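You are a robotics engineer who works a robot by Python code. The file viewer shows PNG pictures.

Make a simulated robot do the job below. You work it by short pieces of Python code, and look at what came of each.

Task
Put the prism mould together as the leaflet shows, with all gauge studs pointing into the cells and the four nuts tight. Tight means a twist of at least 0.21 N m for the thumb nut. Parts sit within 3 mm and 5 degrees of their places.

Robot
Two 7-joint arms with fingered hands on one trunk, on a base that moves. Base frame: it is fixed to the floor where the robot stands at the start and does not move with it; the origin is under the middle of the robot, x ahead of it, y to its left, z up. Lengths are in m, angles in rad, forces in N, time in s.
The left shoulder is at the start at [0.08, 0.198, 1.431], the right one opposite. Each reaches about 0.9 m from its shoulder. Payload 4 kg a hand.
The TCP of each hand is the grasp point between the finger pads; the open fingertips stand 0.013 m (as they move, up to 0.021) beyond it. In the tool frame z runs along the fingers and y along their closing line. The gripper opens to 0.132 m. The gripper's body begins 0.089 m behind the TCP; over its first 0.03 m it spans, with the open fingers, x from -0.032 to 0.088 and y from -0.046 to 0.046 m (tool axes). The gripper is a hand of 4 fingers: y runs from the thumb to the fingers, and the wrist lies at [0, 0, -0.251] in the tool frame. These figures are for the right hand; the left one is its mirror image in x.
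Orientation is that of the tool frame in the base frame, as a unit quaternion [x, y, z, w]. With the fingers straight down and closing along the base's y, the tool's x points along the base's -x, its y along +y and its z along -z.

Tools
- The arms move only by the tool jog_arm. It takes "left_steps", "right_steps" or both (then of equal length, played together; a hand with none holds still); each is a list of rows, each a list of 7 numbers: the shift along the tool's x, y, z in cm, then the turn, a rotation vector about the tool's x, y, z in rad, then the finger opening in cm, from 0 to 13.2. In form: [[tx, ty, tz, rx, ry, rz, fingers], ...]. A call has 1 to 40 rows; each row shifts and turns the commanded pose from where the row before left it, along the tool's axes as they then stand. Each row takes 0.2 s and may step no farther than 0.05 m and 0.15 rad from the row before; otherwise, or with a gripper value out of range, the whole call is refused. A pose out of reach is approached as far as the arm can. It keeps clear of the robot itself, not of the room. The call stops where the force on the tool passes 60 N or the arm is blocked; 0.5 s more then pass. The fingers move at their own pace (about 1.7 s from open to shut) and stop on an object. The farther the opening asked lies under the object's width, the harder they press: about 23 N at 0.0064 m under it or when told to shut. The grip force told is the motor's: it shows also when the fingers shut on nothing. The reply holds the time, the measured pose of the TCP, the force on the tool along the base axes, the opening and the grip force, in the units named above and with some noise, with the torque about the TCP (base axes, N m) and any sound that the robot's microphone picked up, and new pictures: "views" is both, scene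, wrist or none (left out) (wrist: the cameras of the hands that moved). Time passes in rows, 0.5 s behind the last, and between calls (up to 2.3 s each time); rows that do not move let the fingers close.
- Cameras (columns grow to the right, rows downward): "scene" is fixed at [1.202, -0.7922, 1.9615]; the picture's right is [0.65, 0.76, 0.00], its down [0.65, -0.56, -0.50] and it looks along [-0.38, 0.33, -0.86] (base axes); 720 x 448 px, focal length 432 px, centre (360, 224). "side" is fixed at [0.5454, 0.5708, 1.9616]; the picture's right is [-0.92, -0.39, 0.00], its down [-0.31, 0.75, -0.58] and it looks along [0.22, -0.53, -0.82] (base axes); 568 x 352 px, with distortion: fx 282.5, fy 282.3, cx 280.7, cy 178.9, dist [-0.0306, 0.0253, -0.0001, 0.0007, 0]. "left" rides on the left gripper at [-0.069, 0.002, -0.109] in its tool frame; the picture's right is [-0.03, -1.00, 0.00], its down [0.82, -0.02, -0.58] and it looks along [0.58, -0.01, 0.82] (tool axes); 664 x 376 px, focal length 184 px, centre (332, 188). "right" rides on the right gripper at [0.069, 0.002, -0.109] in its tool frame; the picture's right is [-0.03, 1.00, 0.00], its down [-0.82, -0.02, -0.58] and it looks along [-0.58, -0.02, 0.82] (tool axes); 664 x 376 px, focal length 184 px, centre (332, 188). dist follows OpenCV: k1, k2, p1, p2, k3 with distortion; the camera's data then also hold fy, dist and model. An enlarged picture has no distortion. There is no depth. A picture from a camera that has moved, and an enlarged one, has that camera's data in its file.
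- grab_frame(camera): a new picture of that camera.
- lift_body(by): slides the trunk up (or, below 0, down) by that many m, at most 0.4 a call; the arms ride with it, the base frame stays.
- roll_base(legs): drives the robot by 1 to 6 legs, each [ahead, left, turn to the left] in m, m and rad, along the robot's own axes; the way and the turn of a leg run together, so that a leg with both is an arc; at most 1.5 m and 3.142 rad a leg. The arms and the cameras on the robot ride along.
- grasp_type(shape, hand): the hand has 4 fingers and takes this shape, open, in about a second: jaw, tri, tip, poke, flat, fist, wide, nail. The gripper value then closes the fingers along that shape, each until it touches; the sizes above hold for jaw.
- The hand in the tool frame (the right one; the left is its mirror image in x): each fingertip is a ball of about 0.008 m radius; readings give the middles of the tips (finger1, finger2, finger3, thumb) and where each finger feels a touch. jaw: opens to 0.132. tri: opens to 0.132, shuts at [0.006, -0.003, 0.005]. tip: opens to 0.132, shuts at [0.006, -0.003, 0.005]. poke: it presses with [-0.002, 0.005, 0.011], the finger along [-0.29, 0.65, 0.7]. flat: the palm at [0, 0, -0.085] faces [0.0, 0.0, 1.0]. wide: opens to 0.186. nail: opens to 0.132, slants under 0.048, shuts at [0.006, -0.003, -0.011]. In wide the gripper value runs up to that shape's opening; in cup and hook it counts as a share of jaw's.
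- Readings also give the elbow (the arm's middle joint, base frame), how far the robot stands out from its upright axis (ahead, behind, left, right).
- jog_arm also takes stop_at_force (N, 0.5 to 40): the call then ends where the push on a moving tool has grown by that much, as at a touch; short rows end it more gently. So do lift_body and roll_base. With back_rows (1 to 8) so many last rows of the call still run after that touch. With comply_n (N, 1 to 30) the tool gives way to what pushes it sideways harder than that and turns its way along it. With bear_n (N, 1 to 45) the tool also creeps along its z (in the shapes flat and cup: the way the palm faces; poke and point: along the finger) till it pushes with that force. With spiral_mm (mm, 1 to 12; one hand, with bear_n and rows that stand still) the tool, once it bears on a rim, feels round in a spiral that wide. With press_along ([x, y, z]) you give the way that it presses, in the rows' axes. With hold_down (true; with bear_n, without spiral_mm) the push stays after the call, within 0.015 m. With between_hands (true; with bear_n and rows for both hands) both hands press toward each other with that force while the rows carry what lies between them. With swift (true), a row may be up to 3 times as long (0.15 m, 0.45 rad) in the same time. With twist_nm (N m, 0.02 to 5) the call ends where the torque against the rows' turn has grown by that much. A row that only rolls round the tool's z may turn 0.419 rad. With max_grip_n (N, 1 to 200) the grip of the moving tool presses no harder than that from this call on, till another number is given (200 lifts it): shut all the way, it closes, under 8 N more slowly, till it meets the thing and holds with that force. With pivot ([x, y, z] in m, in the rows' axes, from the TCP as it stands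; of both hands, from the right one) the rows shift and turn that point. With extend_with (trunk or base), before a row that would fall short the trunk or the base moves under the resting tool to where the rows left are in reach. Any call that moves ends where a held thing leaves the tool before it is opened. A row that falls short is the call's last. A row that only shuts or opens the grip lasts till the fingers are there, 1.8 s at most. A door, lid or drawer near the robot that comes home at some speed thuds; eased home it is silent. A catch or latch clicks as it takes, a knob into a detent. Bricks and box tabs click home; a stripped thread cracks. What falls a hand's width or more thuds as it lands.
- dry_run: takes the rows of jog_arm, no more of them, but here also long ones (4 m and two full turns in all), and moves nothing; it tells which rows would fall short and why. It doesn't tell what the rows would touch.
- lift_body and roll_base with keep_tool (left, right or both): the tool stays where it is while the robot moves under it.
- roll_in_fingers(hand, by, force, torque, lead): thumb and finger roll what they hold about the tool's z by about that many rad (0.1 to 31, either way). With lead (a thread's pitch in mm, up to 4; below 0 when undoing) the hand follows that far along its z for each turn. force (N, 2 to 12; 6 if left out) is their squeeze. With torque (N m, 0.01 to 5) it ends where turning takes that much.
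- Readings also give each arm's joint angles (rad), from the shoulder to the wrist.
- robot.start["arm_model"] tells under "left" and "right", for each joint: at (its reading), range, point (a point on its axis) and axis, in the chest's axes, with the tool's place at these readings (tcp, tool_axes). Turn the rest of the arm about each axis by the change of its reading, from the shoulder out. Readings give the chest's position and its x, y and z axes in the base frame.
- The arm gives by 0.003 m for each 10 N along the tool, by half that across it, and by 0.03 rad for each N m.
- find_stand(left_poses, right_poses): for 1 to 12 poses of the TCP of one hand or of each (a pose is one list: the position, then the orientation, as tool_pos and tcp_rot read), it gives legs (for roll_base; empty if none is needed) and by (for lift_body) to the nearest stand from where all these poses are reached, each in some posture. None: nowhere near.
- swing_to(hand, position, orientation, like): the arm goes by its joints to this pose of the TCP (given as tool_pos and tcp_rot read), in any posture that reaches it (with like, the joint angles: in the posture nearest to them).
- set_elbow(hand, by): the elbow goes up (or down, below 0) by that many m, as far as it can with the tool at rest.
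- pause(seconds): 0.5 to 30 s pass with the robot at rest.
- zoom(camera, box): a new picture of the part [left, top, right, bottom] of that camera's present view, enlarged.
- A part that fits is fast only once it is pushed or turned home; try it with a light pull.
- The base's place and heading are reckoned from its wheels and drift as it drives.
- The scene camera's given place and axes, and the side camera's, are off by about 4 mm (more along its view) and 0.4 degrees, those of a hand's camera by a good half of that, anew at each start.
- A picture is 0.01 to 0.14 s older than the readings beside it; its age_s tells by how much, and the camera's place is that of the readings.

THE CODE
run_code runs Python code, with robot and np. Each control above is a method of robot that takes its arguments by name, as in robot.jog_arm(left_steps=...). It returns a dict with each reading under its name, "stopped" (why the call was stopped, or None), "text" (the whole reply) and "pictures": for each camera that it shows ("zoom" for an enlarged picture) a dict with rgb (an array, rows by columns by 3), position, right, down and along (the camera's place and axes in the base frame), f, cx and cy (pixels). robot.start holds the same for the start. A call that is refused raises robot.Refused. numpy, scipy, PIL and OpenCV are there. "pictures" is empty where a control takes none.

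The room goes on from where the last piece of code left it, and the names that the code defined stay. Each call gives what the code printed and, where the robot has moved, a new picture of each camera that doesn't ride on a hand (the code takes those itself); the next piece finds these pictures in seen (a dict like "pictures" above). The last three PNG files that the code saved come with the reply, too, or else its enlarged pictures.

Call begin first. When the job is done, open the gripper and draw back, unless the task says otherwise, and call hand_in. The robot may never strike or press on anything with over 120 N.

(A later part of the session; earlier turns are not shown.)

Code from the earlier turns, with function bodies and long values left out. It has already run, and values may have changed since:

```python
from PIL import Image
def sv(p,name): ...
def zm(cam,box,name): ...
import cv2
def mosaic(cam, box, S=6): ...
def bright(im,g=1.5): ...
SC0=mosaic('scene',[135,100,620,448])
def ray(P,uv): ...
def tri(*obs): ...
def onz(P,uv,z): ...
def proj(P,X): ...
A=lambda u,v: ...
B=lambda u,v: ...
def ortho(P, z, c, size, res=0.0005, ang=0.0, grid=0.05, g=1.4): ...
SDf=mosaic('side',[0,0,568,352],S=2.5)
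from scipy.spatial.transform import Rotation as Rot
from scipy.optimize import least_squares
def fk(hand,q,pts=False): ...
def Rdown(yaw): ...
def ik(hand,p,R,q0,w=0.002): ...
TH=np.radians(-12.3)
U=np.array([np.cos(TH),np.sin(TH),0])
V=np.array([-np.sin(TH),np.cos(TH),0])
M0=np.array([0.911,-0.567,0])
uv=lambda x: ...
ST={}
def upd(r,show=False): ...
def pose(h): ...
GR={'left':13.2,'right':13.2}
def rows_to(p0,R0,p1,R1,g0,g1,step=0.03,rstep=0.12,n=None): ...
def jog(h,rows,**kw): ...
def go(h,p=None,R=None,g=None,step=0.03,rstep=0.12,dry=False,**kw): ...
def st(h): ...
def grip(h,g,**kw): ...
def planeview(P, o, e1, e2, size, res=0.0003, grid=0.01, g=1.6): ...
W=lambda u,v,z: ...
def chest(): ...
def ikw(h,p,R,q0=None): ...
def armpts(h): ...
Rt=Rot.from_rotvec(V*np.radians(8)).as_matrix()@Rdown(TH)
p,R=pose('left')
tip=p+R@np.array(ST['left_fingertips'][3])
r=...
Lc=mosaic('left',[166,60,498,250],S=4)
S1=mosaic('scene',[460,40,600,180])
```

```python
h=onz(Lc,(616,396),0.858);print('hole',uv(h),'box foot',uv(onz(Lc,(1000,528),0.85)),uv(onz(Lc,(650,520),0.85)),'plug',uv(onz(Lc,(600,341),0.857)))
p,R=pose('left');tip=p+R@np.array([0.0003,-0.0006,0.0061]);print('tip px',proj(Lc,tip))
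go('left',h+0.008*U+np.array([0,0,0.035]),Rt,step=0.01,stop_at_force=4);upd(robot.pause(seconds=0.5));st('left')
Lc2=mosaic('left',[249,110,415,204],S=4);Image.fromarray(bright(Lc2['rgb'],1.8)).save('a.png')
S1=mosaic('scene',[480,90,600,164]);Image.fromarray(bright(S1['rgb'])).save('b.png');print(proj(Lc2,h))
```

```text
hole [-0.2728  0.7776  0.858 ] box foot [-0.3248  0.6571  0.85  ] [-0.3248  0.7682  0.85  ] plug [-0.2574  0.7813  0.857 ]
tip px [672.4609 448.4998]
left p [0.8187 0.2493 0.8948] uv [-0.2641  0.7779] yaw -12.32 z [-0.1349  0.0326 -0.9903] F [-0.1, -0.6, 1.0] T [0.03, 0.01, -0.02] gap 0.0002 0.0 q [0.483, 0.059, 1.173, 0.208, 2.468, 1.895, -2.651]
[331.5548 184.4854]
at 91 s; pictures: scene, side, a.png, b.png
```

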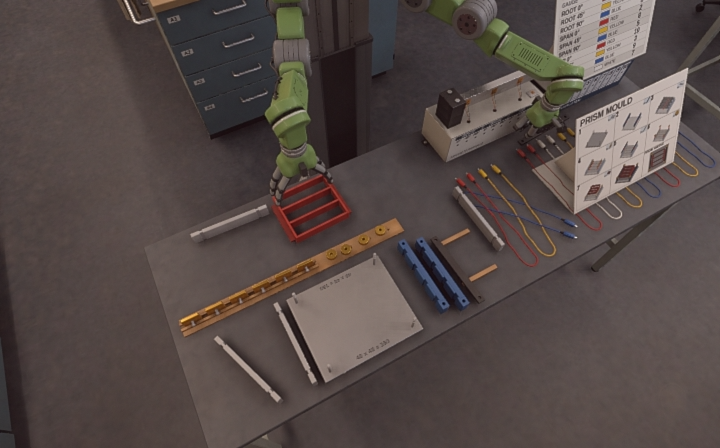

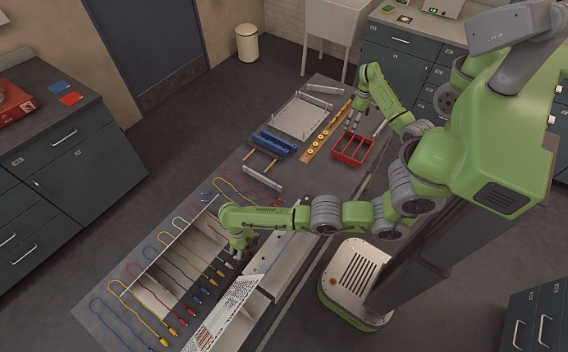

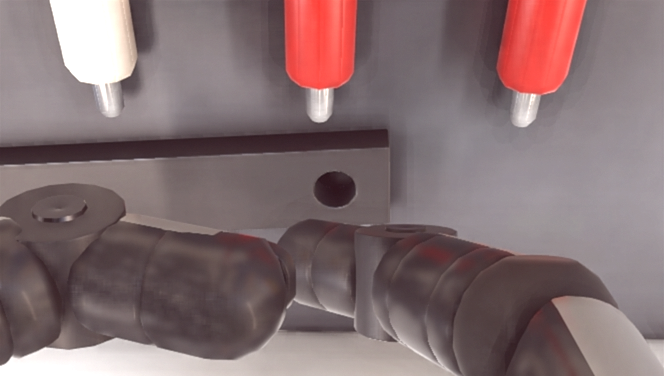

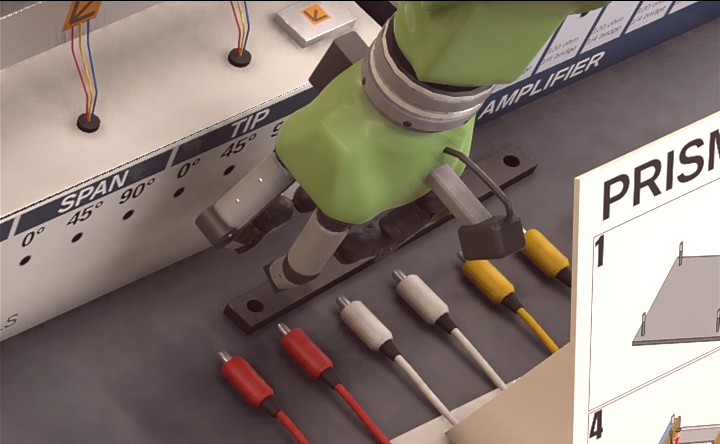

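```python
h=onz(Lc2,(335,189),0.858)
ball=np.array([0.002,0.003,0.008])
tgt=h+np.array([0,0,0.0066])-Rt@ball
go('left',tgt+[0,0,0.008],Rt,step=0.005,stop_at_force=3)
r=go('left',tgt-[0,0,0.006],Rt,step=0.002,stop_at_force=4);st('left');print(ST['left_fingertips'][3],ST.get('left_touch'),tgt)
Lc2=mosaic('left',[249,110,415,204],S=4);Image.fromarray(bright(Lc2['rgb'],1.8)).save('a.png')
r=go('left',pose('left')[0]-0.03*V-0.002*U,Rt,step=0.003,bear_n=5,press_along=[float(x) for x in Rt.T@[0,0,-1]]);st('left');print(ST['left_fingertips'][3],ST.get('left_touch'))
Lc2=mosaic('left',[249,110,415,204],S=4);Image.fromarray(bright(Lc2['rgb'],1.8)).save('b.png')
S1=mosaic('scene',[480,90,600,164]);Image.fromarray(bright(S1['rgb'])).save('c.png')
```

```text
STOPPED: stopped in row 8 (left hand): the force on the tool changed by as much as was asked; the commanded pose now lies on the row's line, as far along as the tool got
left p [0.8123 0.2453 0.8715] uv [-0.2695  0.7726] yaw -12.19 z [-0.1356  0.0265 -0.9904] F [1.2, 0.0, 1.2] T [0.01, -0.01, -0.02] gap 0.0002 0.0 q [0.483, 0.052, 1.117, 0.225, 2.501, 1.84, -2.621]
[0.0003, 0.0001, 0.0042] [None, None, None, [0.0026, 0.0002, 0.014]] [0.8112 0.2468 0.8722]
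left p [0.8032 0.218  0.8719] uv [-0.2726  0.744 ] yaw -12.31 z [-0.1334  0.0284 -0.9907] F [0.3, 3.2, 4.8] T [0.04, -0.01, -0.04] gap 0.0002 0.1 q [0.426, -0.04, 1.187, 0.265, 2.494, 1.864, -2.58]
[-0.0004, -0.0018, 0.0062] [None, None, None, [-0.001, -0.0035, 0.0137]]
at 97 s; pictures: scene, side, a.png, b.png, c.png
```

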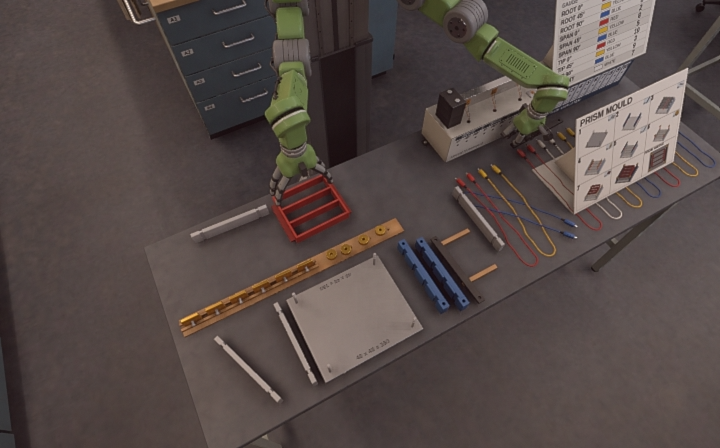

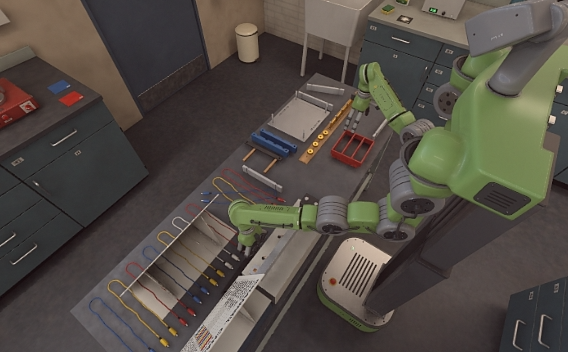

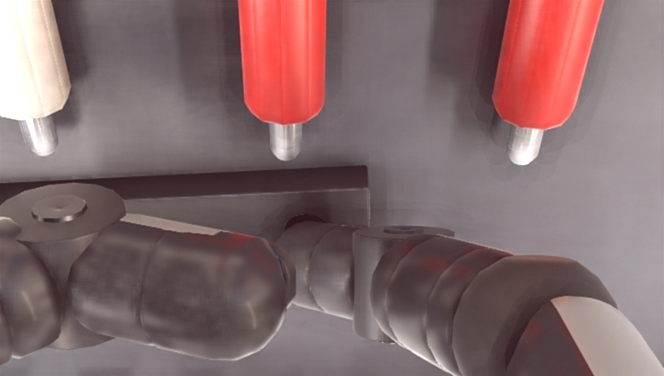

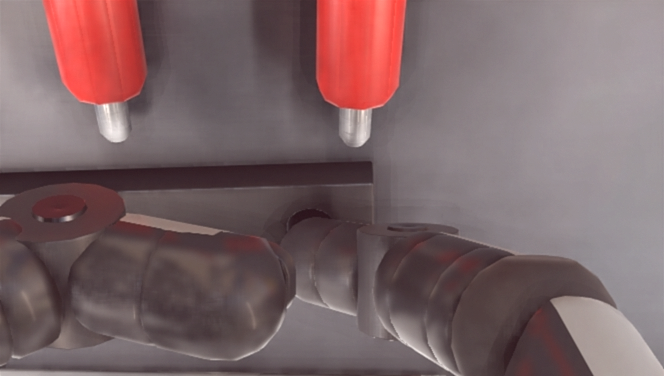

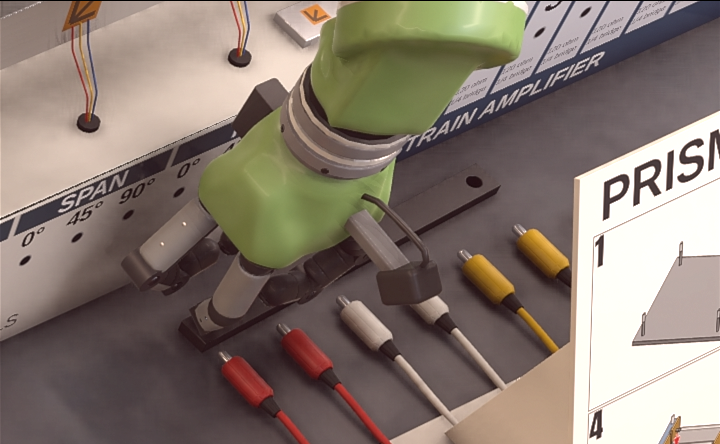

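```python
PA=[float(x) for x in Rt.T@[0,0,-1]]
for v in (0.68,0.60,0.52,0.44,0.37,0.30):
    z=pose('left')[0][2]
    r=go('left',W(-0.277,v,z),Rt,step=0.006,bear_n=5,press_along=PA)
    A_=np.array([uv(x) for x in armpts('left')])
    print(v,uv(pose('left')[0]),ST['left_ft_force'],A_[3:5].round(3).tolist())
    if r['stopped'] or A_[4,2]<1.145 or pose('left')[0][2]<0.868: break
Lc2=mosaic('left',[249,110,415,204],S=4);Image.fromarray(bright(Lc2['rgb'],1.8)).save('b.png')
zm('scene',[380,90,600,220],'c.png')
```

```text
0.68 [-0.2776  0.6797  0.8718] [-0.2, 1.0, 4.3] [[-0.531, 0.595, 1.199], [-0.443, 0.621, 1.15]]
0.6 [-0.2771  0.5983  0.871 ] [-0.4, 2.0, 5.3] [[-0.543, 0.569, 1.193], [-0.451, 0.578, 1.145]]
0.52 [-0.277   0.5228  0.8699] [0.7, 1.9, 4.4] [[-0.544, 0.547, 1.189], [-0.451, 0.539, 1.143]]
at 106 s; pictures: scene, side, b.png, c.png
```

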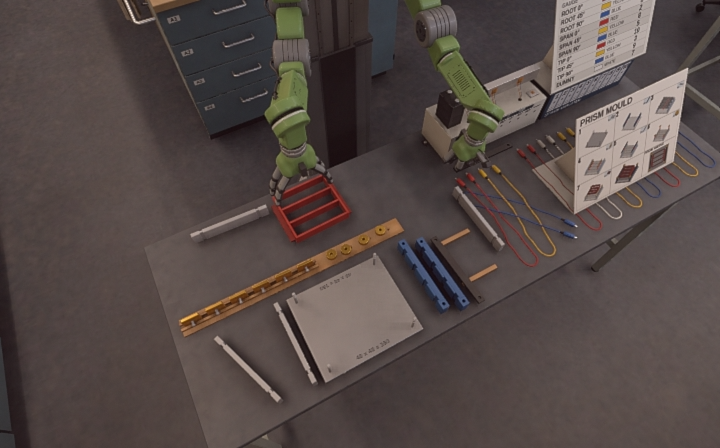

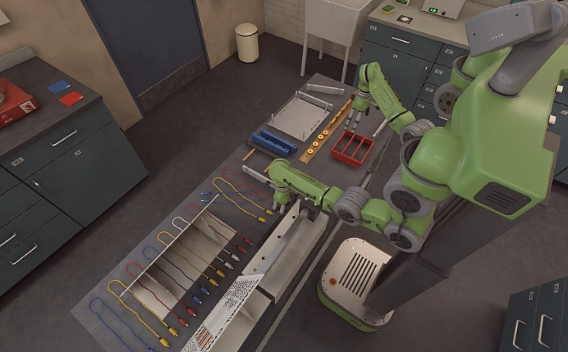

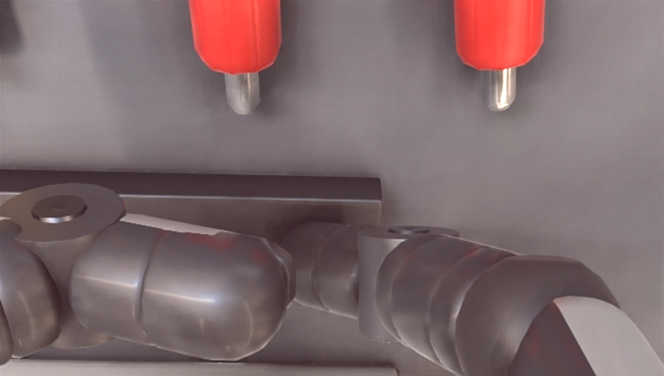

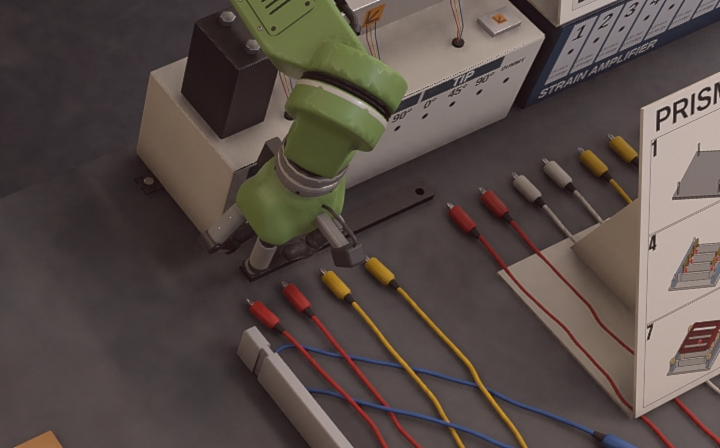

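```python
for v in (0.44,0.37,0.30):
    z=pose('left')[0][2]
    r=go('left',W(-0.277,v,z),Rt,step=0.006,bear_n=5,press_along=PA)
    A_=np.array([uv(x) for x in armpts('left')])
    print(v,uv(pose('left')[0]),ST['left_ft_force'],A_[3:5].round(3).tolist())
    if r['stopped'] or pose('left')[0][2]<0.867: break
go('left',pose('left')[0]+[0,0,0.02],Rt,step=0.008)
go('left',W(-0.27,0.34,0.97),Rdown(TH))
upd(robot.grasp_type(shape='jaw',hand='left'));GR['left']=13.2
upd(robot.pause(seconds=0.5))
Lc=mosaic('left',[0,0,664,282],S=2);Image.fromarray(bright(Lc['rgb'],1.6)).save('a.png');st('left')
```

```text
0.44 [-0.2768  0.4383  0.8699] [1.2, 3.0, 6.6] [[-0.532, 0.521, 1.187], [-0.443, 0.495, 1.141]]
0.37 [-0.2789  0.3683  0.8711] [-0.1, 2.1, 4.3] [[-0.518, 0.495, 1.187], [-0.432, 0.457, 1.142]]
0.3 [-0.2771  0.301   0.8699] [-0.2, 2.3, 4.8] [[-0.497, 0.459, 1.194], [-0.418, 0.41, 1.146]]
left p [ 0.7184 -0.1773  0.9698] uv [-0.2712  0.3397] yaw -12.29 z [ 0.004  -0.0004 -1.    ] F [-0.4, 0.7, 1.2] T [0.01, -0.01, -0.02] gap 0.132 0.0 q [-0.511, -0.22, 1.367, 0.56, 2.423, 2.101, -1.775]
at 120 s; pictures: scene, side, a.png
```

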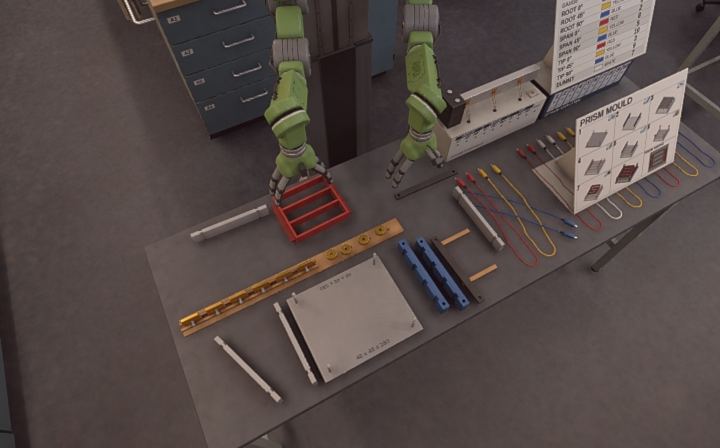

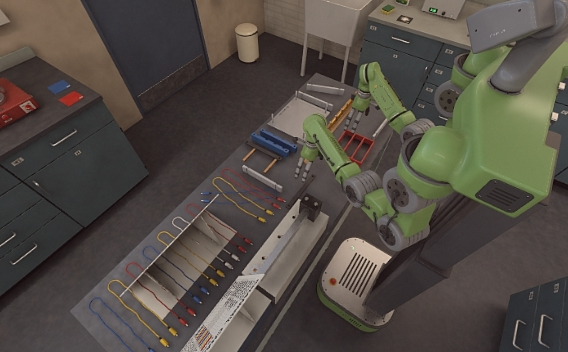

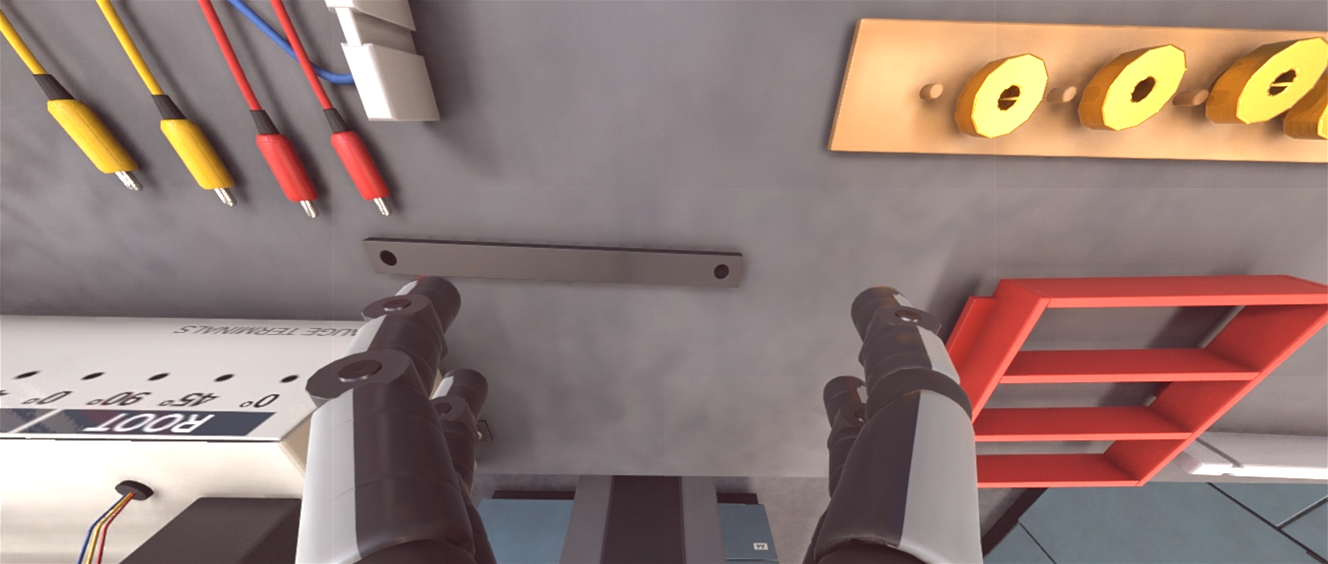

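```python
def rob():
    x,y,h=ST['robot x, y, heading'];return np.array([x,y,0]),h
def RB(a,l,z):
    c,h=rob();return c+np.array([a*np.cos(h)-l*np.sin(h),a*np.sin(h)+l*np.cos(h),z])
go('left',W(-0.29,0.36,1.03),Rdown(TH))
go('right',RB(0.43,-0.15,1.05),Rdown(TH))
r=upd(robot.roll_base(legs=[[-0.13,0,0],[0,-0.4,0]]))
go('left',RB(0.43,0.15,1.05),Rdown(TH))
print(ST['stands out'],uv(rob()[0]),rob()[1]-TH)
r=upd(robot.roll_base(legs=[[0,-0.77,0]]))
print(ST['stands out'],uv(rob()[0]),rob()[1]-TH);st('left');st('right')
```

```text
[0.525, 0.275, 0.275, 0.275] [-0.8689 -0.0246  0.    ] -0.008324502004697448
[0.525, 0.275, 0.275, 0.276] [-0.8757 -0.7692  0.    ] -0.019324502004697458
left p [ 0.3472 -1.0849  1.0516] uv [-0.4405 -0.6261] yaw -12.74 z [ 0.0046  0.0055 -1.    ] F [1.0, 0.4, -0.2] T [0.02, -0.04, 0.0] gap 0.132 0.0 q [-0.131, -0.674, 1.67, 0.967, 2.094, 2.574, -2.473]
right p [ 0.276  -1.3819  1.0487] uv [-0.4468 -0.9315] yaw -13.33 z [-0.0015  0.0042 -1.    ] F [-0.5, -0.8, 0.3] T [0.02, 0.03, 0.02] gap 0.1319 0.1 q [-0.127, -0.607, 1.55, 1.068, 2.0, 2.693, 0.555]
at 132 s; pictures: scene, side
```

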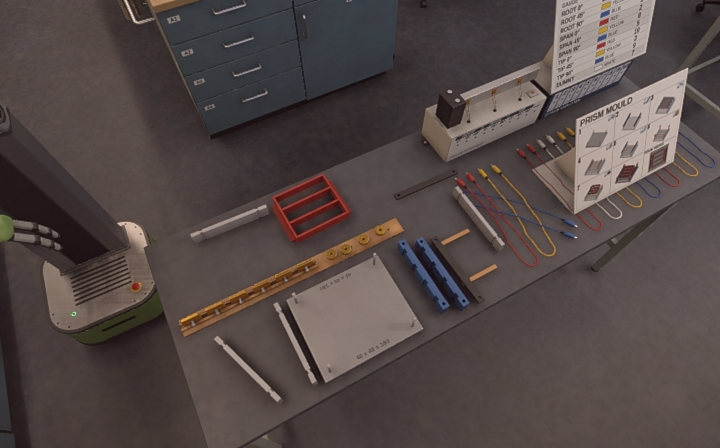

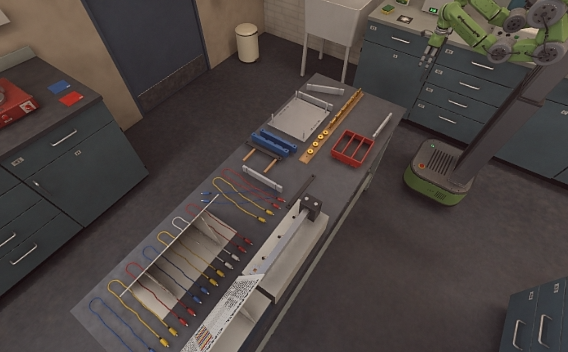

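```python
P=zm('scene',[0,200,200,324.4],'a.png')
Q=seen['scene']
a=uv(onz(Q,(135.7,286.8),0.269));b=uv(onz(Q,(73.7,314.2),0.269));print(a,b,(a+b)/2,np.degrees(np.arctan2(-(a-b)[0],(a-b)[1])))
print('start LED',onz(SDf,(971,691),0.269),onz(SDf,(950,797),0.269))
print('odo',uv(RB(0.152,0.122,0)))
RC=robot.grab_frame(camera='right')['pictures']['right'];Image.fromarray(bright(cv2.resize(RC['rgb'][::-1,::-1],None,fx=2,fy=2),1.5)).save('b.png')
```

```text
[-0.7156 -0.6569  0.269 ] [-0.7163 -0.9064  0.269 ] [-0.716  -0.7816  0.269 ] -0.16277079041504838
start LED [ 0.148  -0.1258  0.269 ] [0.1488 0.1202 0.269 ]
odo [-0.7214 -0.6502  0.    ]
at 132 s; pictures: a.png, b.png
```

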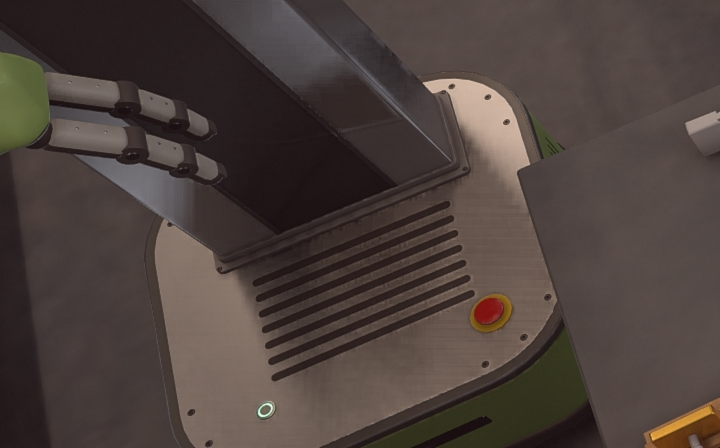

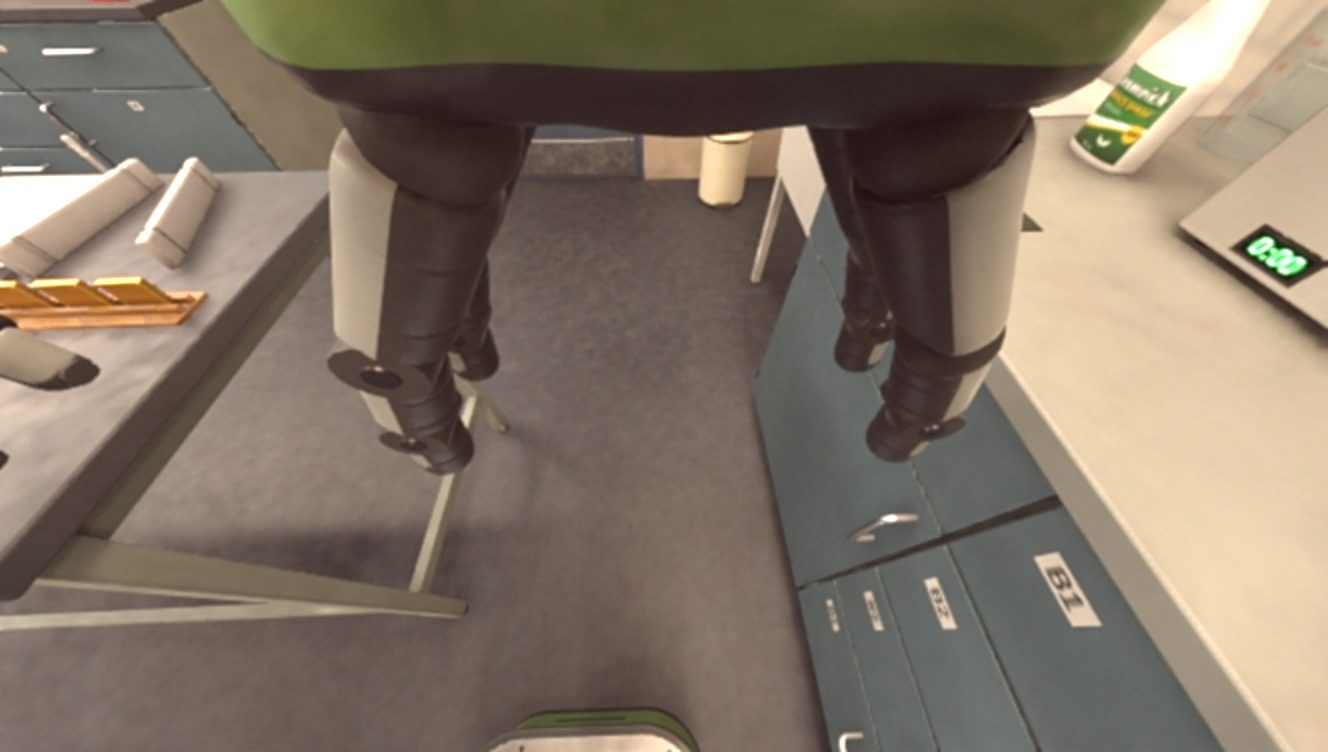

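```python
r=upd(robot.roll_base(legs=[[0,-0.025,0.01],[0.7,0,0]]));print(uv(rob()[0]),rob()[1]-TH)
Image.fromarray(bright(r['pictures']['scene']['rgb'])).save('a.png')
if not r['stopped'] and abs(uv(rob()[0])[1]+0.8)<0.03:
    r=upd(robot.roll_base(legs=[[0.78,0,0]]));print(uv(rob()[0]),rob()[1]-TH)
```

```text
[-0.1856 -0.7951  0.    ] -0.013324502004697453
[ 0.5882 -0.8093  0.    ] -0.025324502004697436
at 143 s; pictures: scene, side, a.png
```

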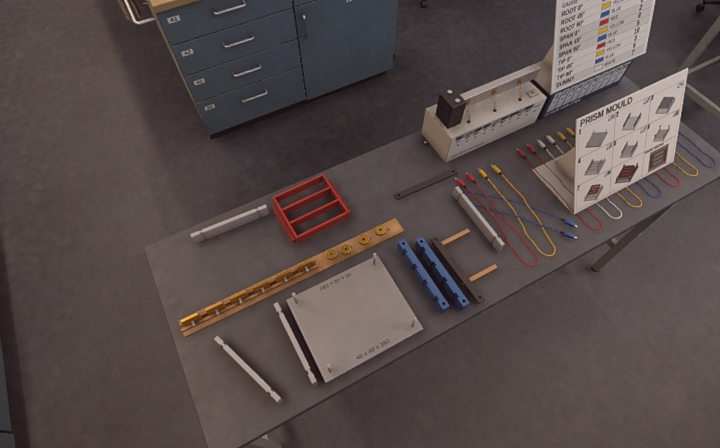

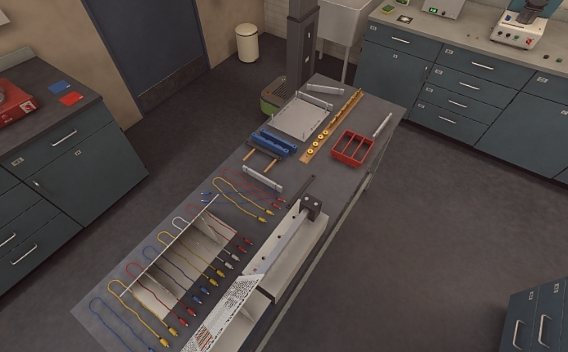

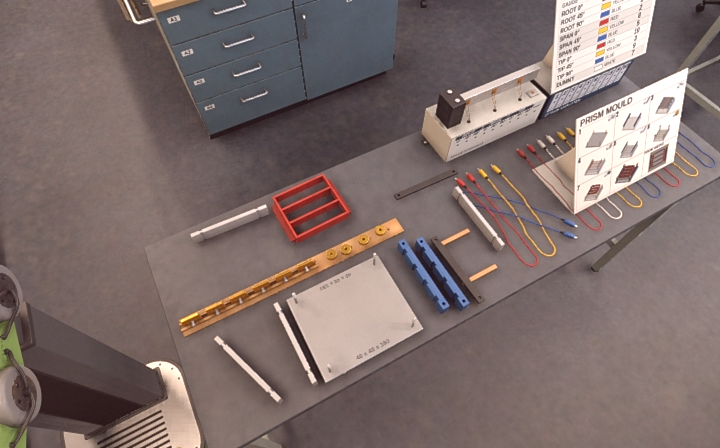

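```python
def drive_to(u,v,h):
    c,h0=rob();d=W(u,v,0)-c
    dh=(h-h0+np.pi)%(2*np.pi)-np.pi
    legs=[]
    a=d[0]*np.cos(h0)+d[1]*np.sin(h0);l=-d[0]*np.sin(h0)+d[1]*np.cos(h0)
    if np.hypot(a,l)>0.005: legs.append([float(a),float(l),0])
    if abs(dh)>0.01: legs.append([0,0,float(dh)])
    r=upd(robot.roll_base(legs=legs));print('robot',uv(rob()[0]),np.degrees(rob()[1]-TH));return r
r=drive_to(0.62,-0.25,TH)
if not r['stopped']:
    r=upd(robot.roll_base(legs=[[0,0,3.14]]));print(uv(rob()[0]),rob()[1]-TH)
if not r['stopped']:
    r=drive_to(0.62,0.08,TH+np.pi)
    r=drive_to(0.45,0.08,TH+np.pi)
st('left');st('right')
Image.fromarray(bright(np.vstack([robot.grab_frame(camera=c)['pictures'][c]['rgb'] for c in ('left','right')]))).save('a.png')
```

```text
robot [ 0.6259 -0.25    0.    ] -0.7634377289827686
[ 0.6265 -0.2564  0.    ] 3.1156754979953023
robot [0.6183 0.0779 0.    ] 179.5463803986873
robot [0.45   0.0793 0.    ] 179.66097195771346
left p [ 0.9148 -0.636   1.0505] uv [ 0.0184 -0.0666] yaw 167.83 z [-0.0004 -0.004  -1.    ] F [-0.7, 0.0, 0.0] T [-0.01, 0.01, 0.02] gap 0.132 0.0 q [-0.131, -0.675, 1.67, 0.967, 2.094, 2.574, -2.473]
right p [ 0.9825 -0.3397  1.0489] uv [0.0214 0.2373] yaw 167.03 z [ 0.0037 -0.0024 -1.    ] F [-0.6, 0.0, -0.1] T [-0.01, 0.01, -0.01] gap 0.1319 0.0 q [-0.126, -0.609, 1.552, 1.068, 2.0, 2.693, 0.555]
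at 159 s; pictures: scene, side, a.png
```

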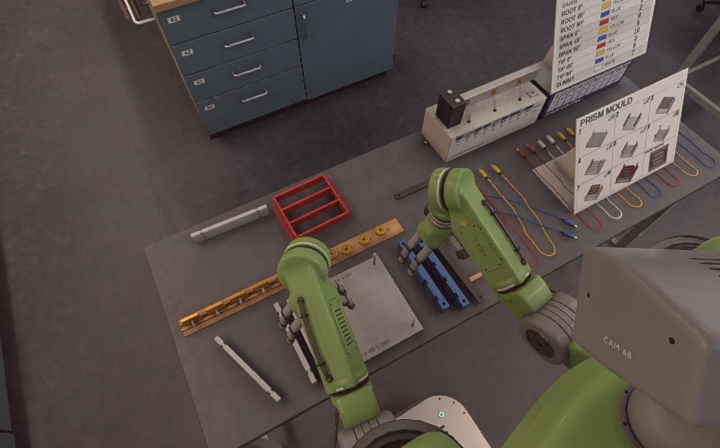

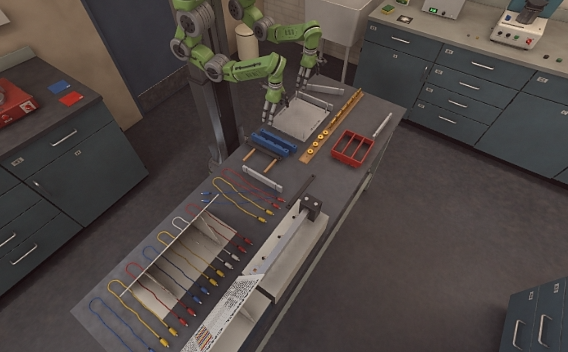

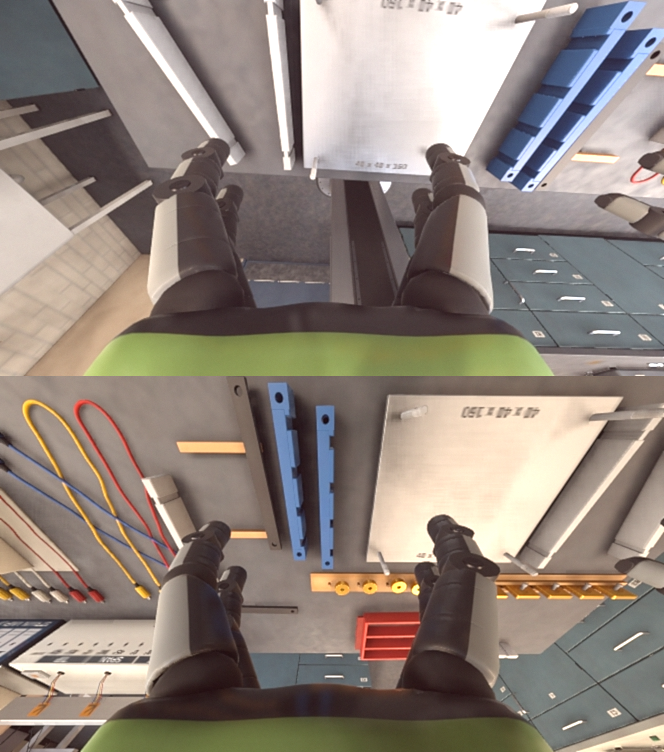

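```python
upd(robot.pause(seconds=1))
RC=mosaic('right',[220,0,640,240],S=4);Image.fromarray(bright(RC['rgb'],1.0)).save('a.png')
LC=mosaic('left',[240,0,660,240],S=4);Image.fromarray(bright(LC['rgb'],1.0)).save('b.png')
```

```text
at 160 s; pictures: scene, side, a.png, b.png
```

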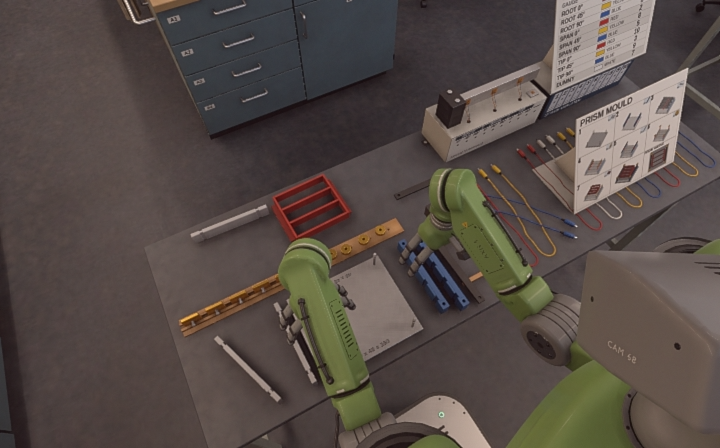

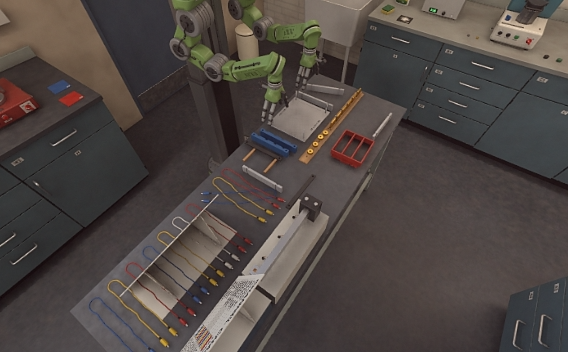

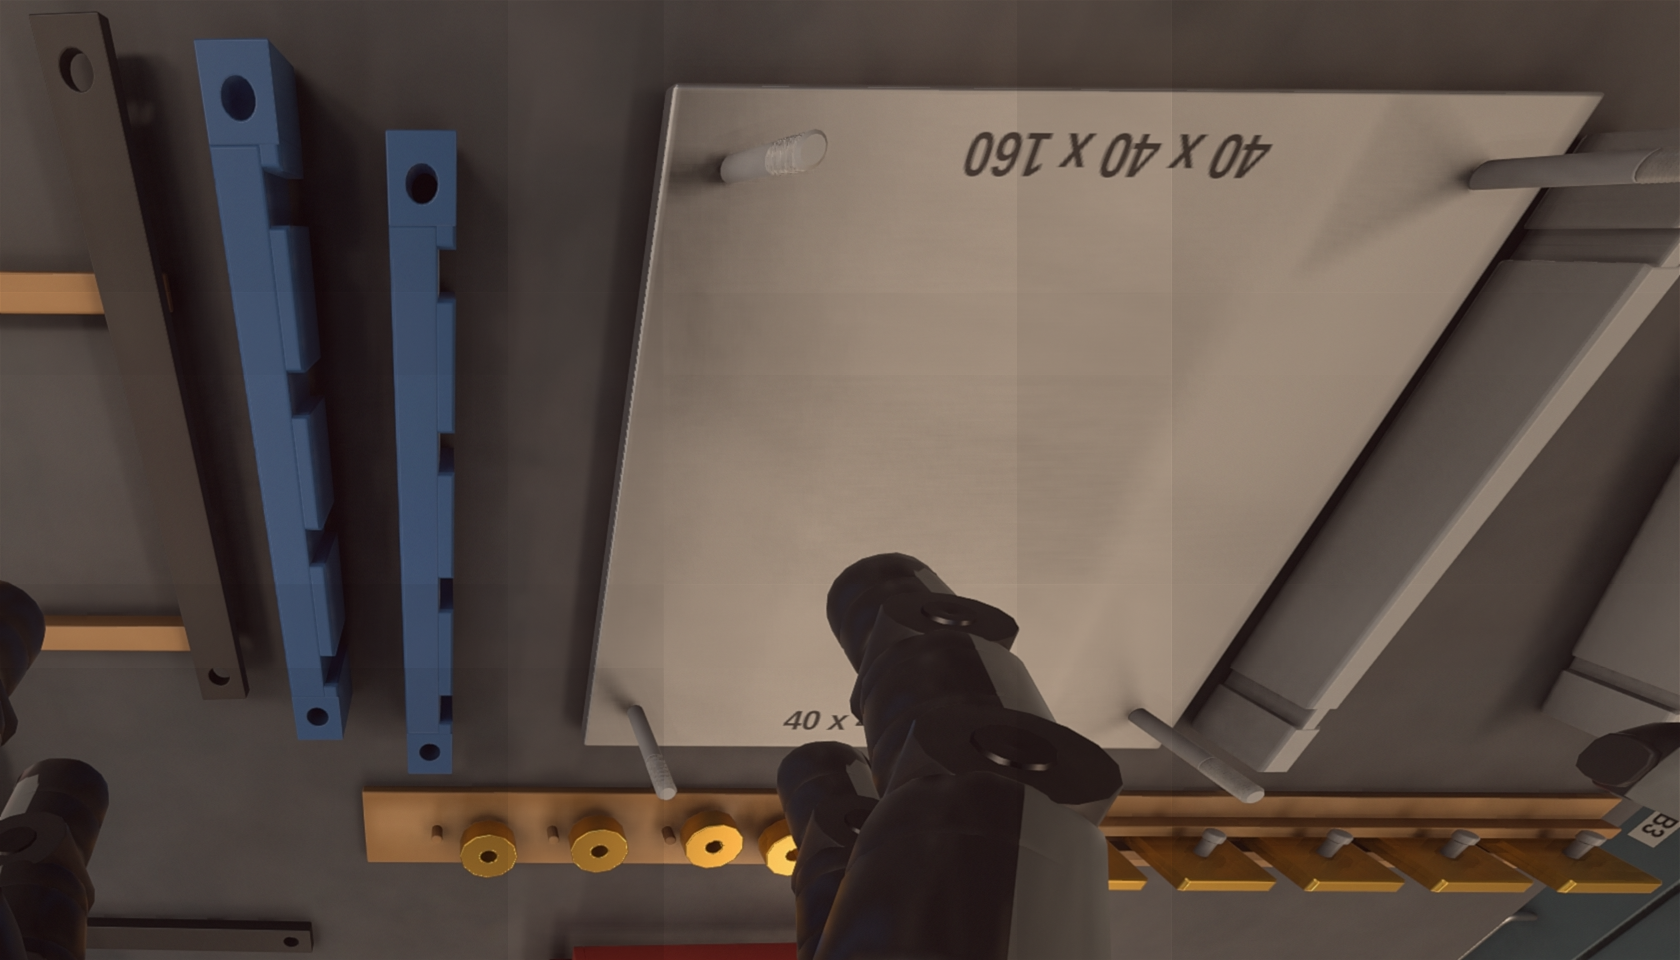

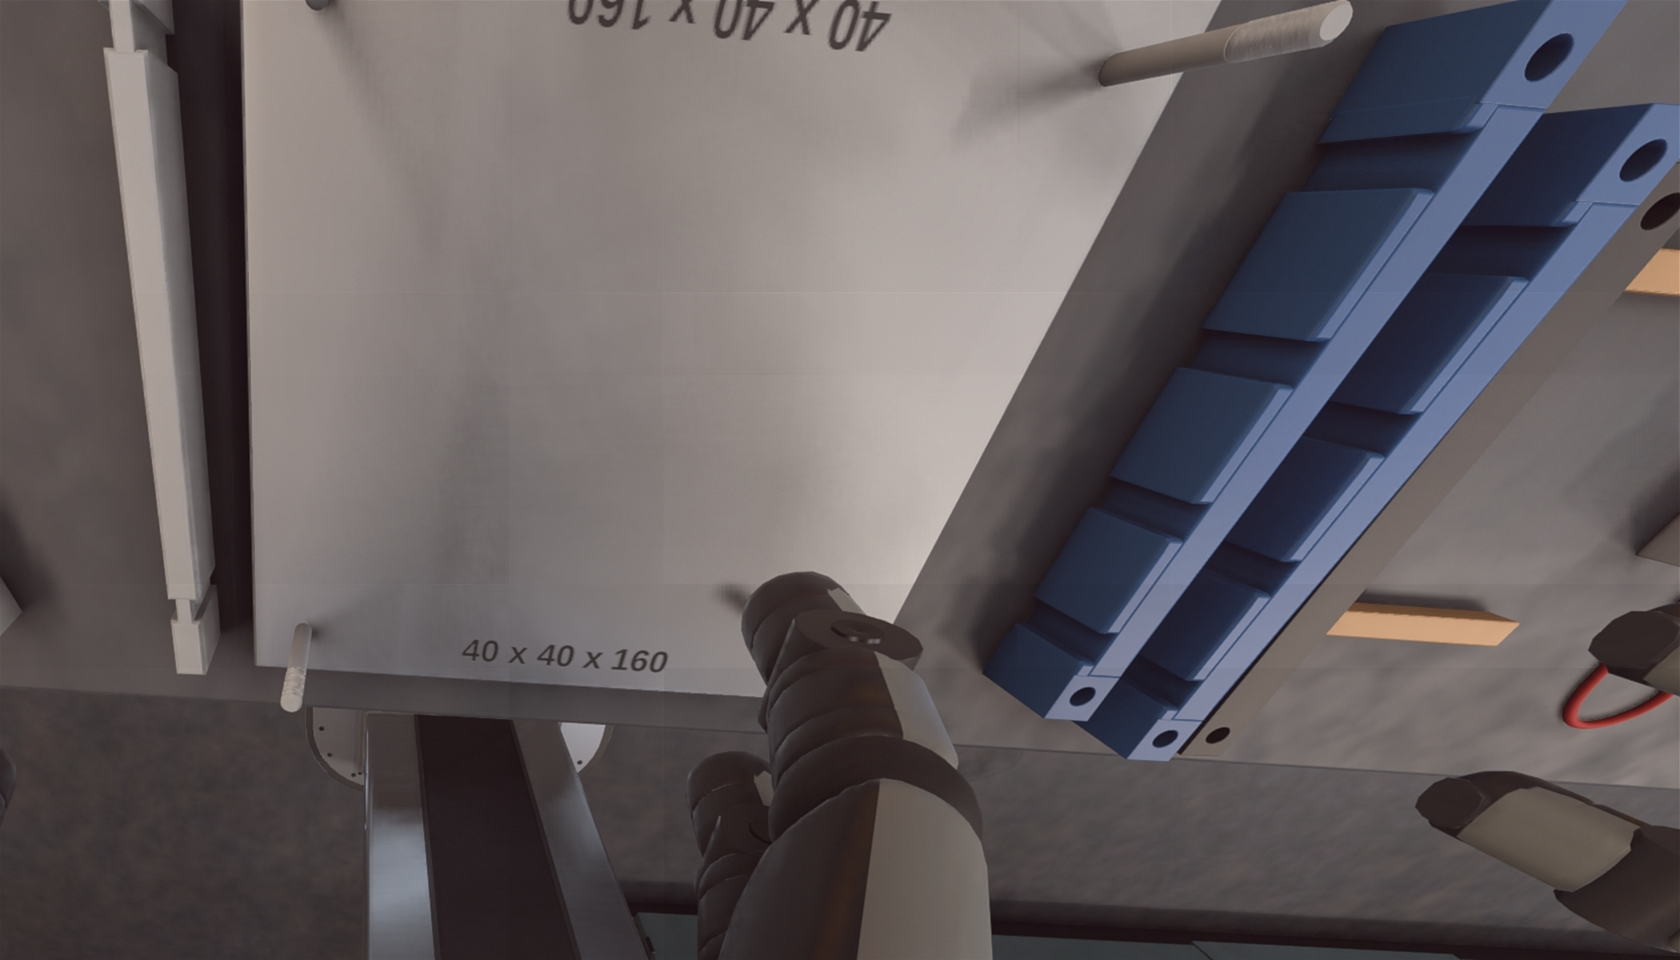

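```python
M0f,THf,Uf,Vf=M0.copy(),TH,U.copy(),V.copy()   # frame of the fixed cameras
HO=[]
for a,b in [((429,751),(1549,57)),((421,183),(1082,696)),((317,716),(1642,160)),((238,97),(1164,739))]:
    x,e=tri((RC,a),(LC,b));HO.append(x);print(uv(x),e,uv(onz(RC,a,0.89)),uv(onz(LC,b,0.89)))
print('pin bases R',[uv(onz(RC,p,0.865)) for p in [(1136,715),(636,711),(728,168),(1481,177)]])
CORR={'left':np.zeros(6),'right':np.zeros(6)}
def corr(P,c):
    Q=dict(P);B=np.array([P['right'],P['down'],P['along']],float).T
    u_,_,vt=np.linalg.svd(B);B=u_@vt
    Q['position']=np.array(P['position'],float)+B@c[:3];B=B@Rot.from_rotvec(c[3:6]).as_matrix()
    Q['right'],Q['down'],Q['along']=B.T;return Q
def frame(cam,raw=False):
    P=robot.grab_frame(camera=cam)['pictures'][cam]
    return P if raw or cam not in CORR else corr(P,CORR[cam])
SZ={'scene':(720,448),'side':(568,352),'left':(664,376),'right':(664,376)}
def zoomat(cam,X,P0=None,S=6,raw=False):
    P0=frame(cam) if P0 is None else P0
    c=proj(P0,X);Wd,H=SZ[cam];w,h=Wd/S,H/S
    if (np.array(X)-P0['position'])@P0['along']<0.02 or not(4<c[0]<Wd-4 and 4<c[1]<H-4): return None
    x=float(np.clip(c[0]-w/2,0,Wd-w));y=float(np.clip(c[1]-h/2,0,H-h))
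    P=robot.zoom(camera=cam,box=[x,y,x+w,y+h])['pictures']['zoom']
    return P if raw or cam not in CORR else corr(P,CORR[cam])
EX,EY,EZ=np.eye(3)
def findhole(P,X,rad=0.0045,half=0.0085,res=0.0001,normal=None,dark=True):
    # dark round hole in a level plane near X -> pixel of its middle, rms, picture
    X=np.array(X,float)
    for it in range(2):
        im=planeview(P,X,EX,-EY,((-half,half),(-half,half)),res,0,1.0)
        g=cv2.GaussianBlur(im.astype(np.float32).sum(2),(0,0),1.2);n=g.shape[0]
        if it==0:
            k=int(rad/res*1.35);yy,xx=np.mgrid[-k:k+1,-k:k+1];rr=np.hypot(xx,yy)*res
            ker=(rr<rad*0.95)/np.sum(rr<rad*0.95)-((rr>rad*1.05)&(rr<rad*1.35))/np.sum((rr>rad*1.05)&(rr<rad*1.35))
            s=cv2.filter2D(g,-1,ker.astype(np.float32),borderType=cv2.BORDER_REPLICATE)
            j,i=np.unravel_index(np.argmin(s),s.shape);c=np.array([i,j],float)
        else: c=np.array([n/2-0.5,n/2-0.5])
        an=np.linspace(0,2*np.pi,72,endpoint=False);rs=np.arange(rad*0.75/res,rad*1.25/res,0.25)
        pr=cv2.remap(g,(c[0]+np.outer(np.cos(an),rs)).astype(np.float32),(c[1]+np.outer(np.sin(an),rs)).astype(np.float32),cv2.INTER_LINEAR)
        d=np.gradient(cv2.GaussianBlur(pr,(9,1),2),axis=1);k=np.argmax(d if dark else np.abs(d),1)
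        E=c+rs[k][:,None]*np.c_[np.cos(an),np.sin(an)]
        s=least_squares(lambda p:np.hypot(*(E-p[:2]).T)-p[2],np.r_[c,rad/res],loss='cauchy',f_scale=0.7)
        c=s.x[:2];X=X+EX*((c[0]+0.5)*res-half)-EY*((c[1]+0.5)*res-half)
    q=np.mean(np.abs(s.fun)<1.5)
    cv2.circle(im,tuple(int(v*16) for v in c),int(s.x[2]*16),(255,255,0),1,cv2.LINE_AA,4)
    return X,s.x[2]*res,q,im
ims=[]
for cam in ('right','left'):
    P0=frame(cam)
    for X in HO:
        P=zoomat(cam,X,P0);Y,r_,q,im=findhole(P,X);print(cam,uv(Y),round(r_,5),q);ims.append(im)
Image.fromarray(bright(np.hstack(ims))).save('a.png')
```

```text
[-0.0967  0.2501  0.8884] 0.0014847194909425102 [-0.0973  0.2506  0.89  ] [-0.0952  0.2467  0.89  ]
[0.1048 0.2421 0.8873] 0.0019895712638826274 [0.1029 0.2428 0.89  ] [0.1051 0.2382 0.89  ]
[-0.0762  0.2974  0.8886] 0.0016419162959989077 [-0.0771  0.2979  0.89  ] [-0.0748  0.2937  0.89  ]
[0.1255 0.2914 0.8874] 0.0021166006765364212 [0.1233 0.2918 0.89  ] [0.1257 0.2872 0.89  ]
pin bases R [array([-0.1061, -0.0815,  0.865 ]), array([-0.0954,  0.1539,  0.865 ]), array([0.1042, 0.1475, 0.865 ]), array([ 0.0936, -0.0893,  0.865 ])]
right [-0.0991  0.2504  0.8884] 0.00468 1.0
right [0.1028 0.2427 0.8873] 0.00473 1.0
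right [-0.0784  0.298   0.8886] 0.00469 1.0
right [0.1233 0.2924 0.8874] 0.00477 1.0
left [-0.0953  0.2487  0.8884] 0.00481 0.75
left [0.1069 0.2417 0.8873] 0.00488 1.0
left [-0.0748  0.296   0.8886] 0.00482 0.75
left [0.1274 0.2912 0.8874] 0.00485 1.0
at 160 s; pictures: a.png
```

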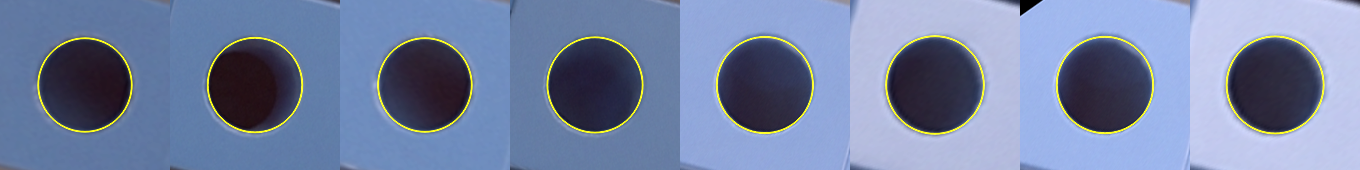

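```python
r=upd(robot.roll_base(legs=[[0.05,0,0]]));upd(robot.pause(seconds=1))
HO=[np.array([x[0],x[1],0.889]) for x in HO]
P0=frame('right')
for i,X in enumerate(HO):
    Y,r_,q,im=findhole(zoomat('right',X,P0),X,rad=0.0047,half=0.012);print(uv(Y),q,Y-X);HO[i]=Y
HD=rob()[1]
OBS=[]
def meta(P): return {k:v for k,v in P.items() if k!='rgb'}
def observe(cam,targets,rad=0.0047,tag=0):
    upd(robot.pause(seconds=1.0));P0=frame(cam);n=0
    for i,X in enumerate(targets):
        P=zoomat(cam,X,P0,raw=True)
        if P is None: continue
        Pc=corr(P,CORR[cam]);Y,r_,q,im=findhole(Pc,X,rad=rad,half=0.012)
        if q>0.7 and abs(r_-rad)<0.0005:
            OBS.append(dict(cam=cam,i=i,P=meta(P),px=proj(Pc,Y),pose=pose(cam),q=ST[cam+'_joint angles'],tag=tag,r=r_));n+=1
    return n
def Rtilt(yaw,tx=0,ty=0): return Rdown(yaw)@Rot.from_rotvec(np.radians([tx,ty,0])).as_matrix()
Cn=np.mean(HO,0)
plan=[(0,0.03,0,1.0,0,0),(0,0.06,0.0,0.95,0,0),(0,0,-0.06,0.97,12,0),(0,0,0.06,0.97,-12,0),(0,0.0,0,0.98,0,-15),(45,0,0,0.98,0,0),(90,0,0,0.97,0,0),(90,0.0,-0.05,0.95,0,0),(135,-0.02,0,0.98,0,0),(170,-0.04,0,0.98,0,0),(90,0.05,0.03,0.98,0,-10),(0,0.02,0,0.97,0,0),(-45,0,0,0.98,0,0),(-90,0,0,0.97,0,0),(-90,-0.04,0.05,0.95,0,0),(-130,-0.02,0,0.98,0,0),(-60,0.03,0,0.98,10,0),(0,0.03,0,1.0,0,0)]
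for k,(yw,du,dv,z,tx,ty) in enumerate(plan):
    p=Cn+du*U+dv*V;p[2]=z
    r=go('right',p,Rtilt(HD+np.radians(yw),tx,ty))
    print(k,observe('right',HO,tag=k),(pose('right')[0]-p)*1000,ST['right_joint angles'])
    if r['stopped']: break
```

```text
[-0.0983  0.2504  0.889 ] 1.0 [-0.0014  0.0006  0.    ]
Traceback (most recent call last):
  File "code31", line 5, in <module>
    Y,r_,q,im=findhole(zoomat('right',X,P0),X,rad=0.0047,half=0.012);print(uv(Y),q,Y-X);HO[i]=Y
              ~~~~~~~~^^^^^^^^^^^^^^^^^^^^^^^^^^^^^^^^^^^^^^^^^^^^^^
  File "code30", line 28, in findhole
    im=planeview(P,X,EX,-EY,((-half,half),(-half,half)),res,0,1.0)
  File "code14", line 6, in planeview
    w=proj(P,X).astype(np.float32)
      ~~~~^^^^^
  File "code5", line 13, in proj
    X=np.asarray(X,float)-np.array(P['position'])
                                   ~^^^^^^^^^^^^
TypeError: 'NoneType' object is not subscriptable
at 163 s; pictures: scene, side, 344_zoom.png
```

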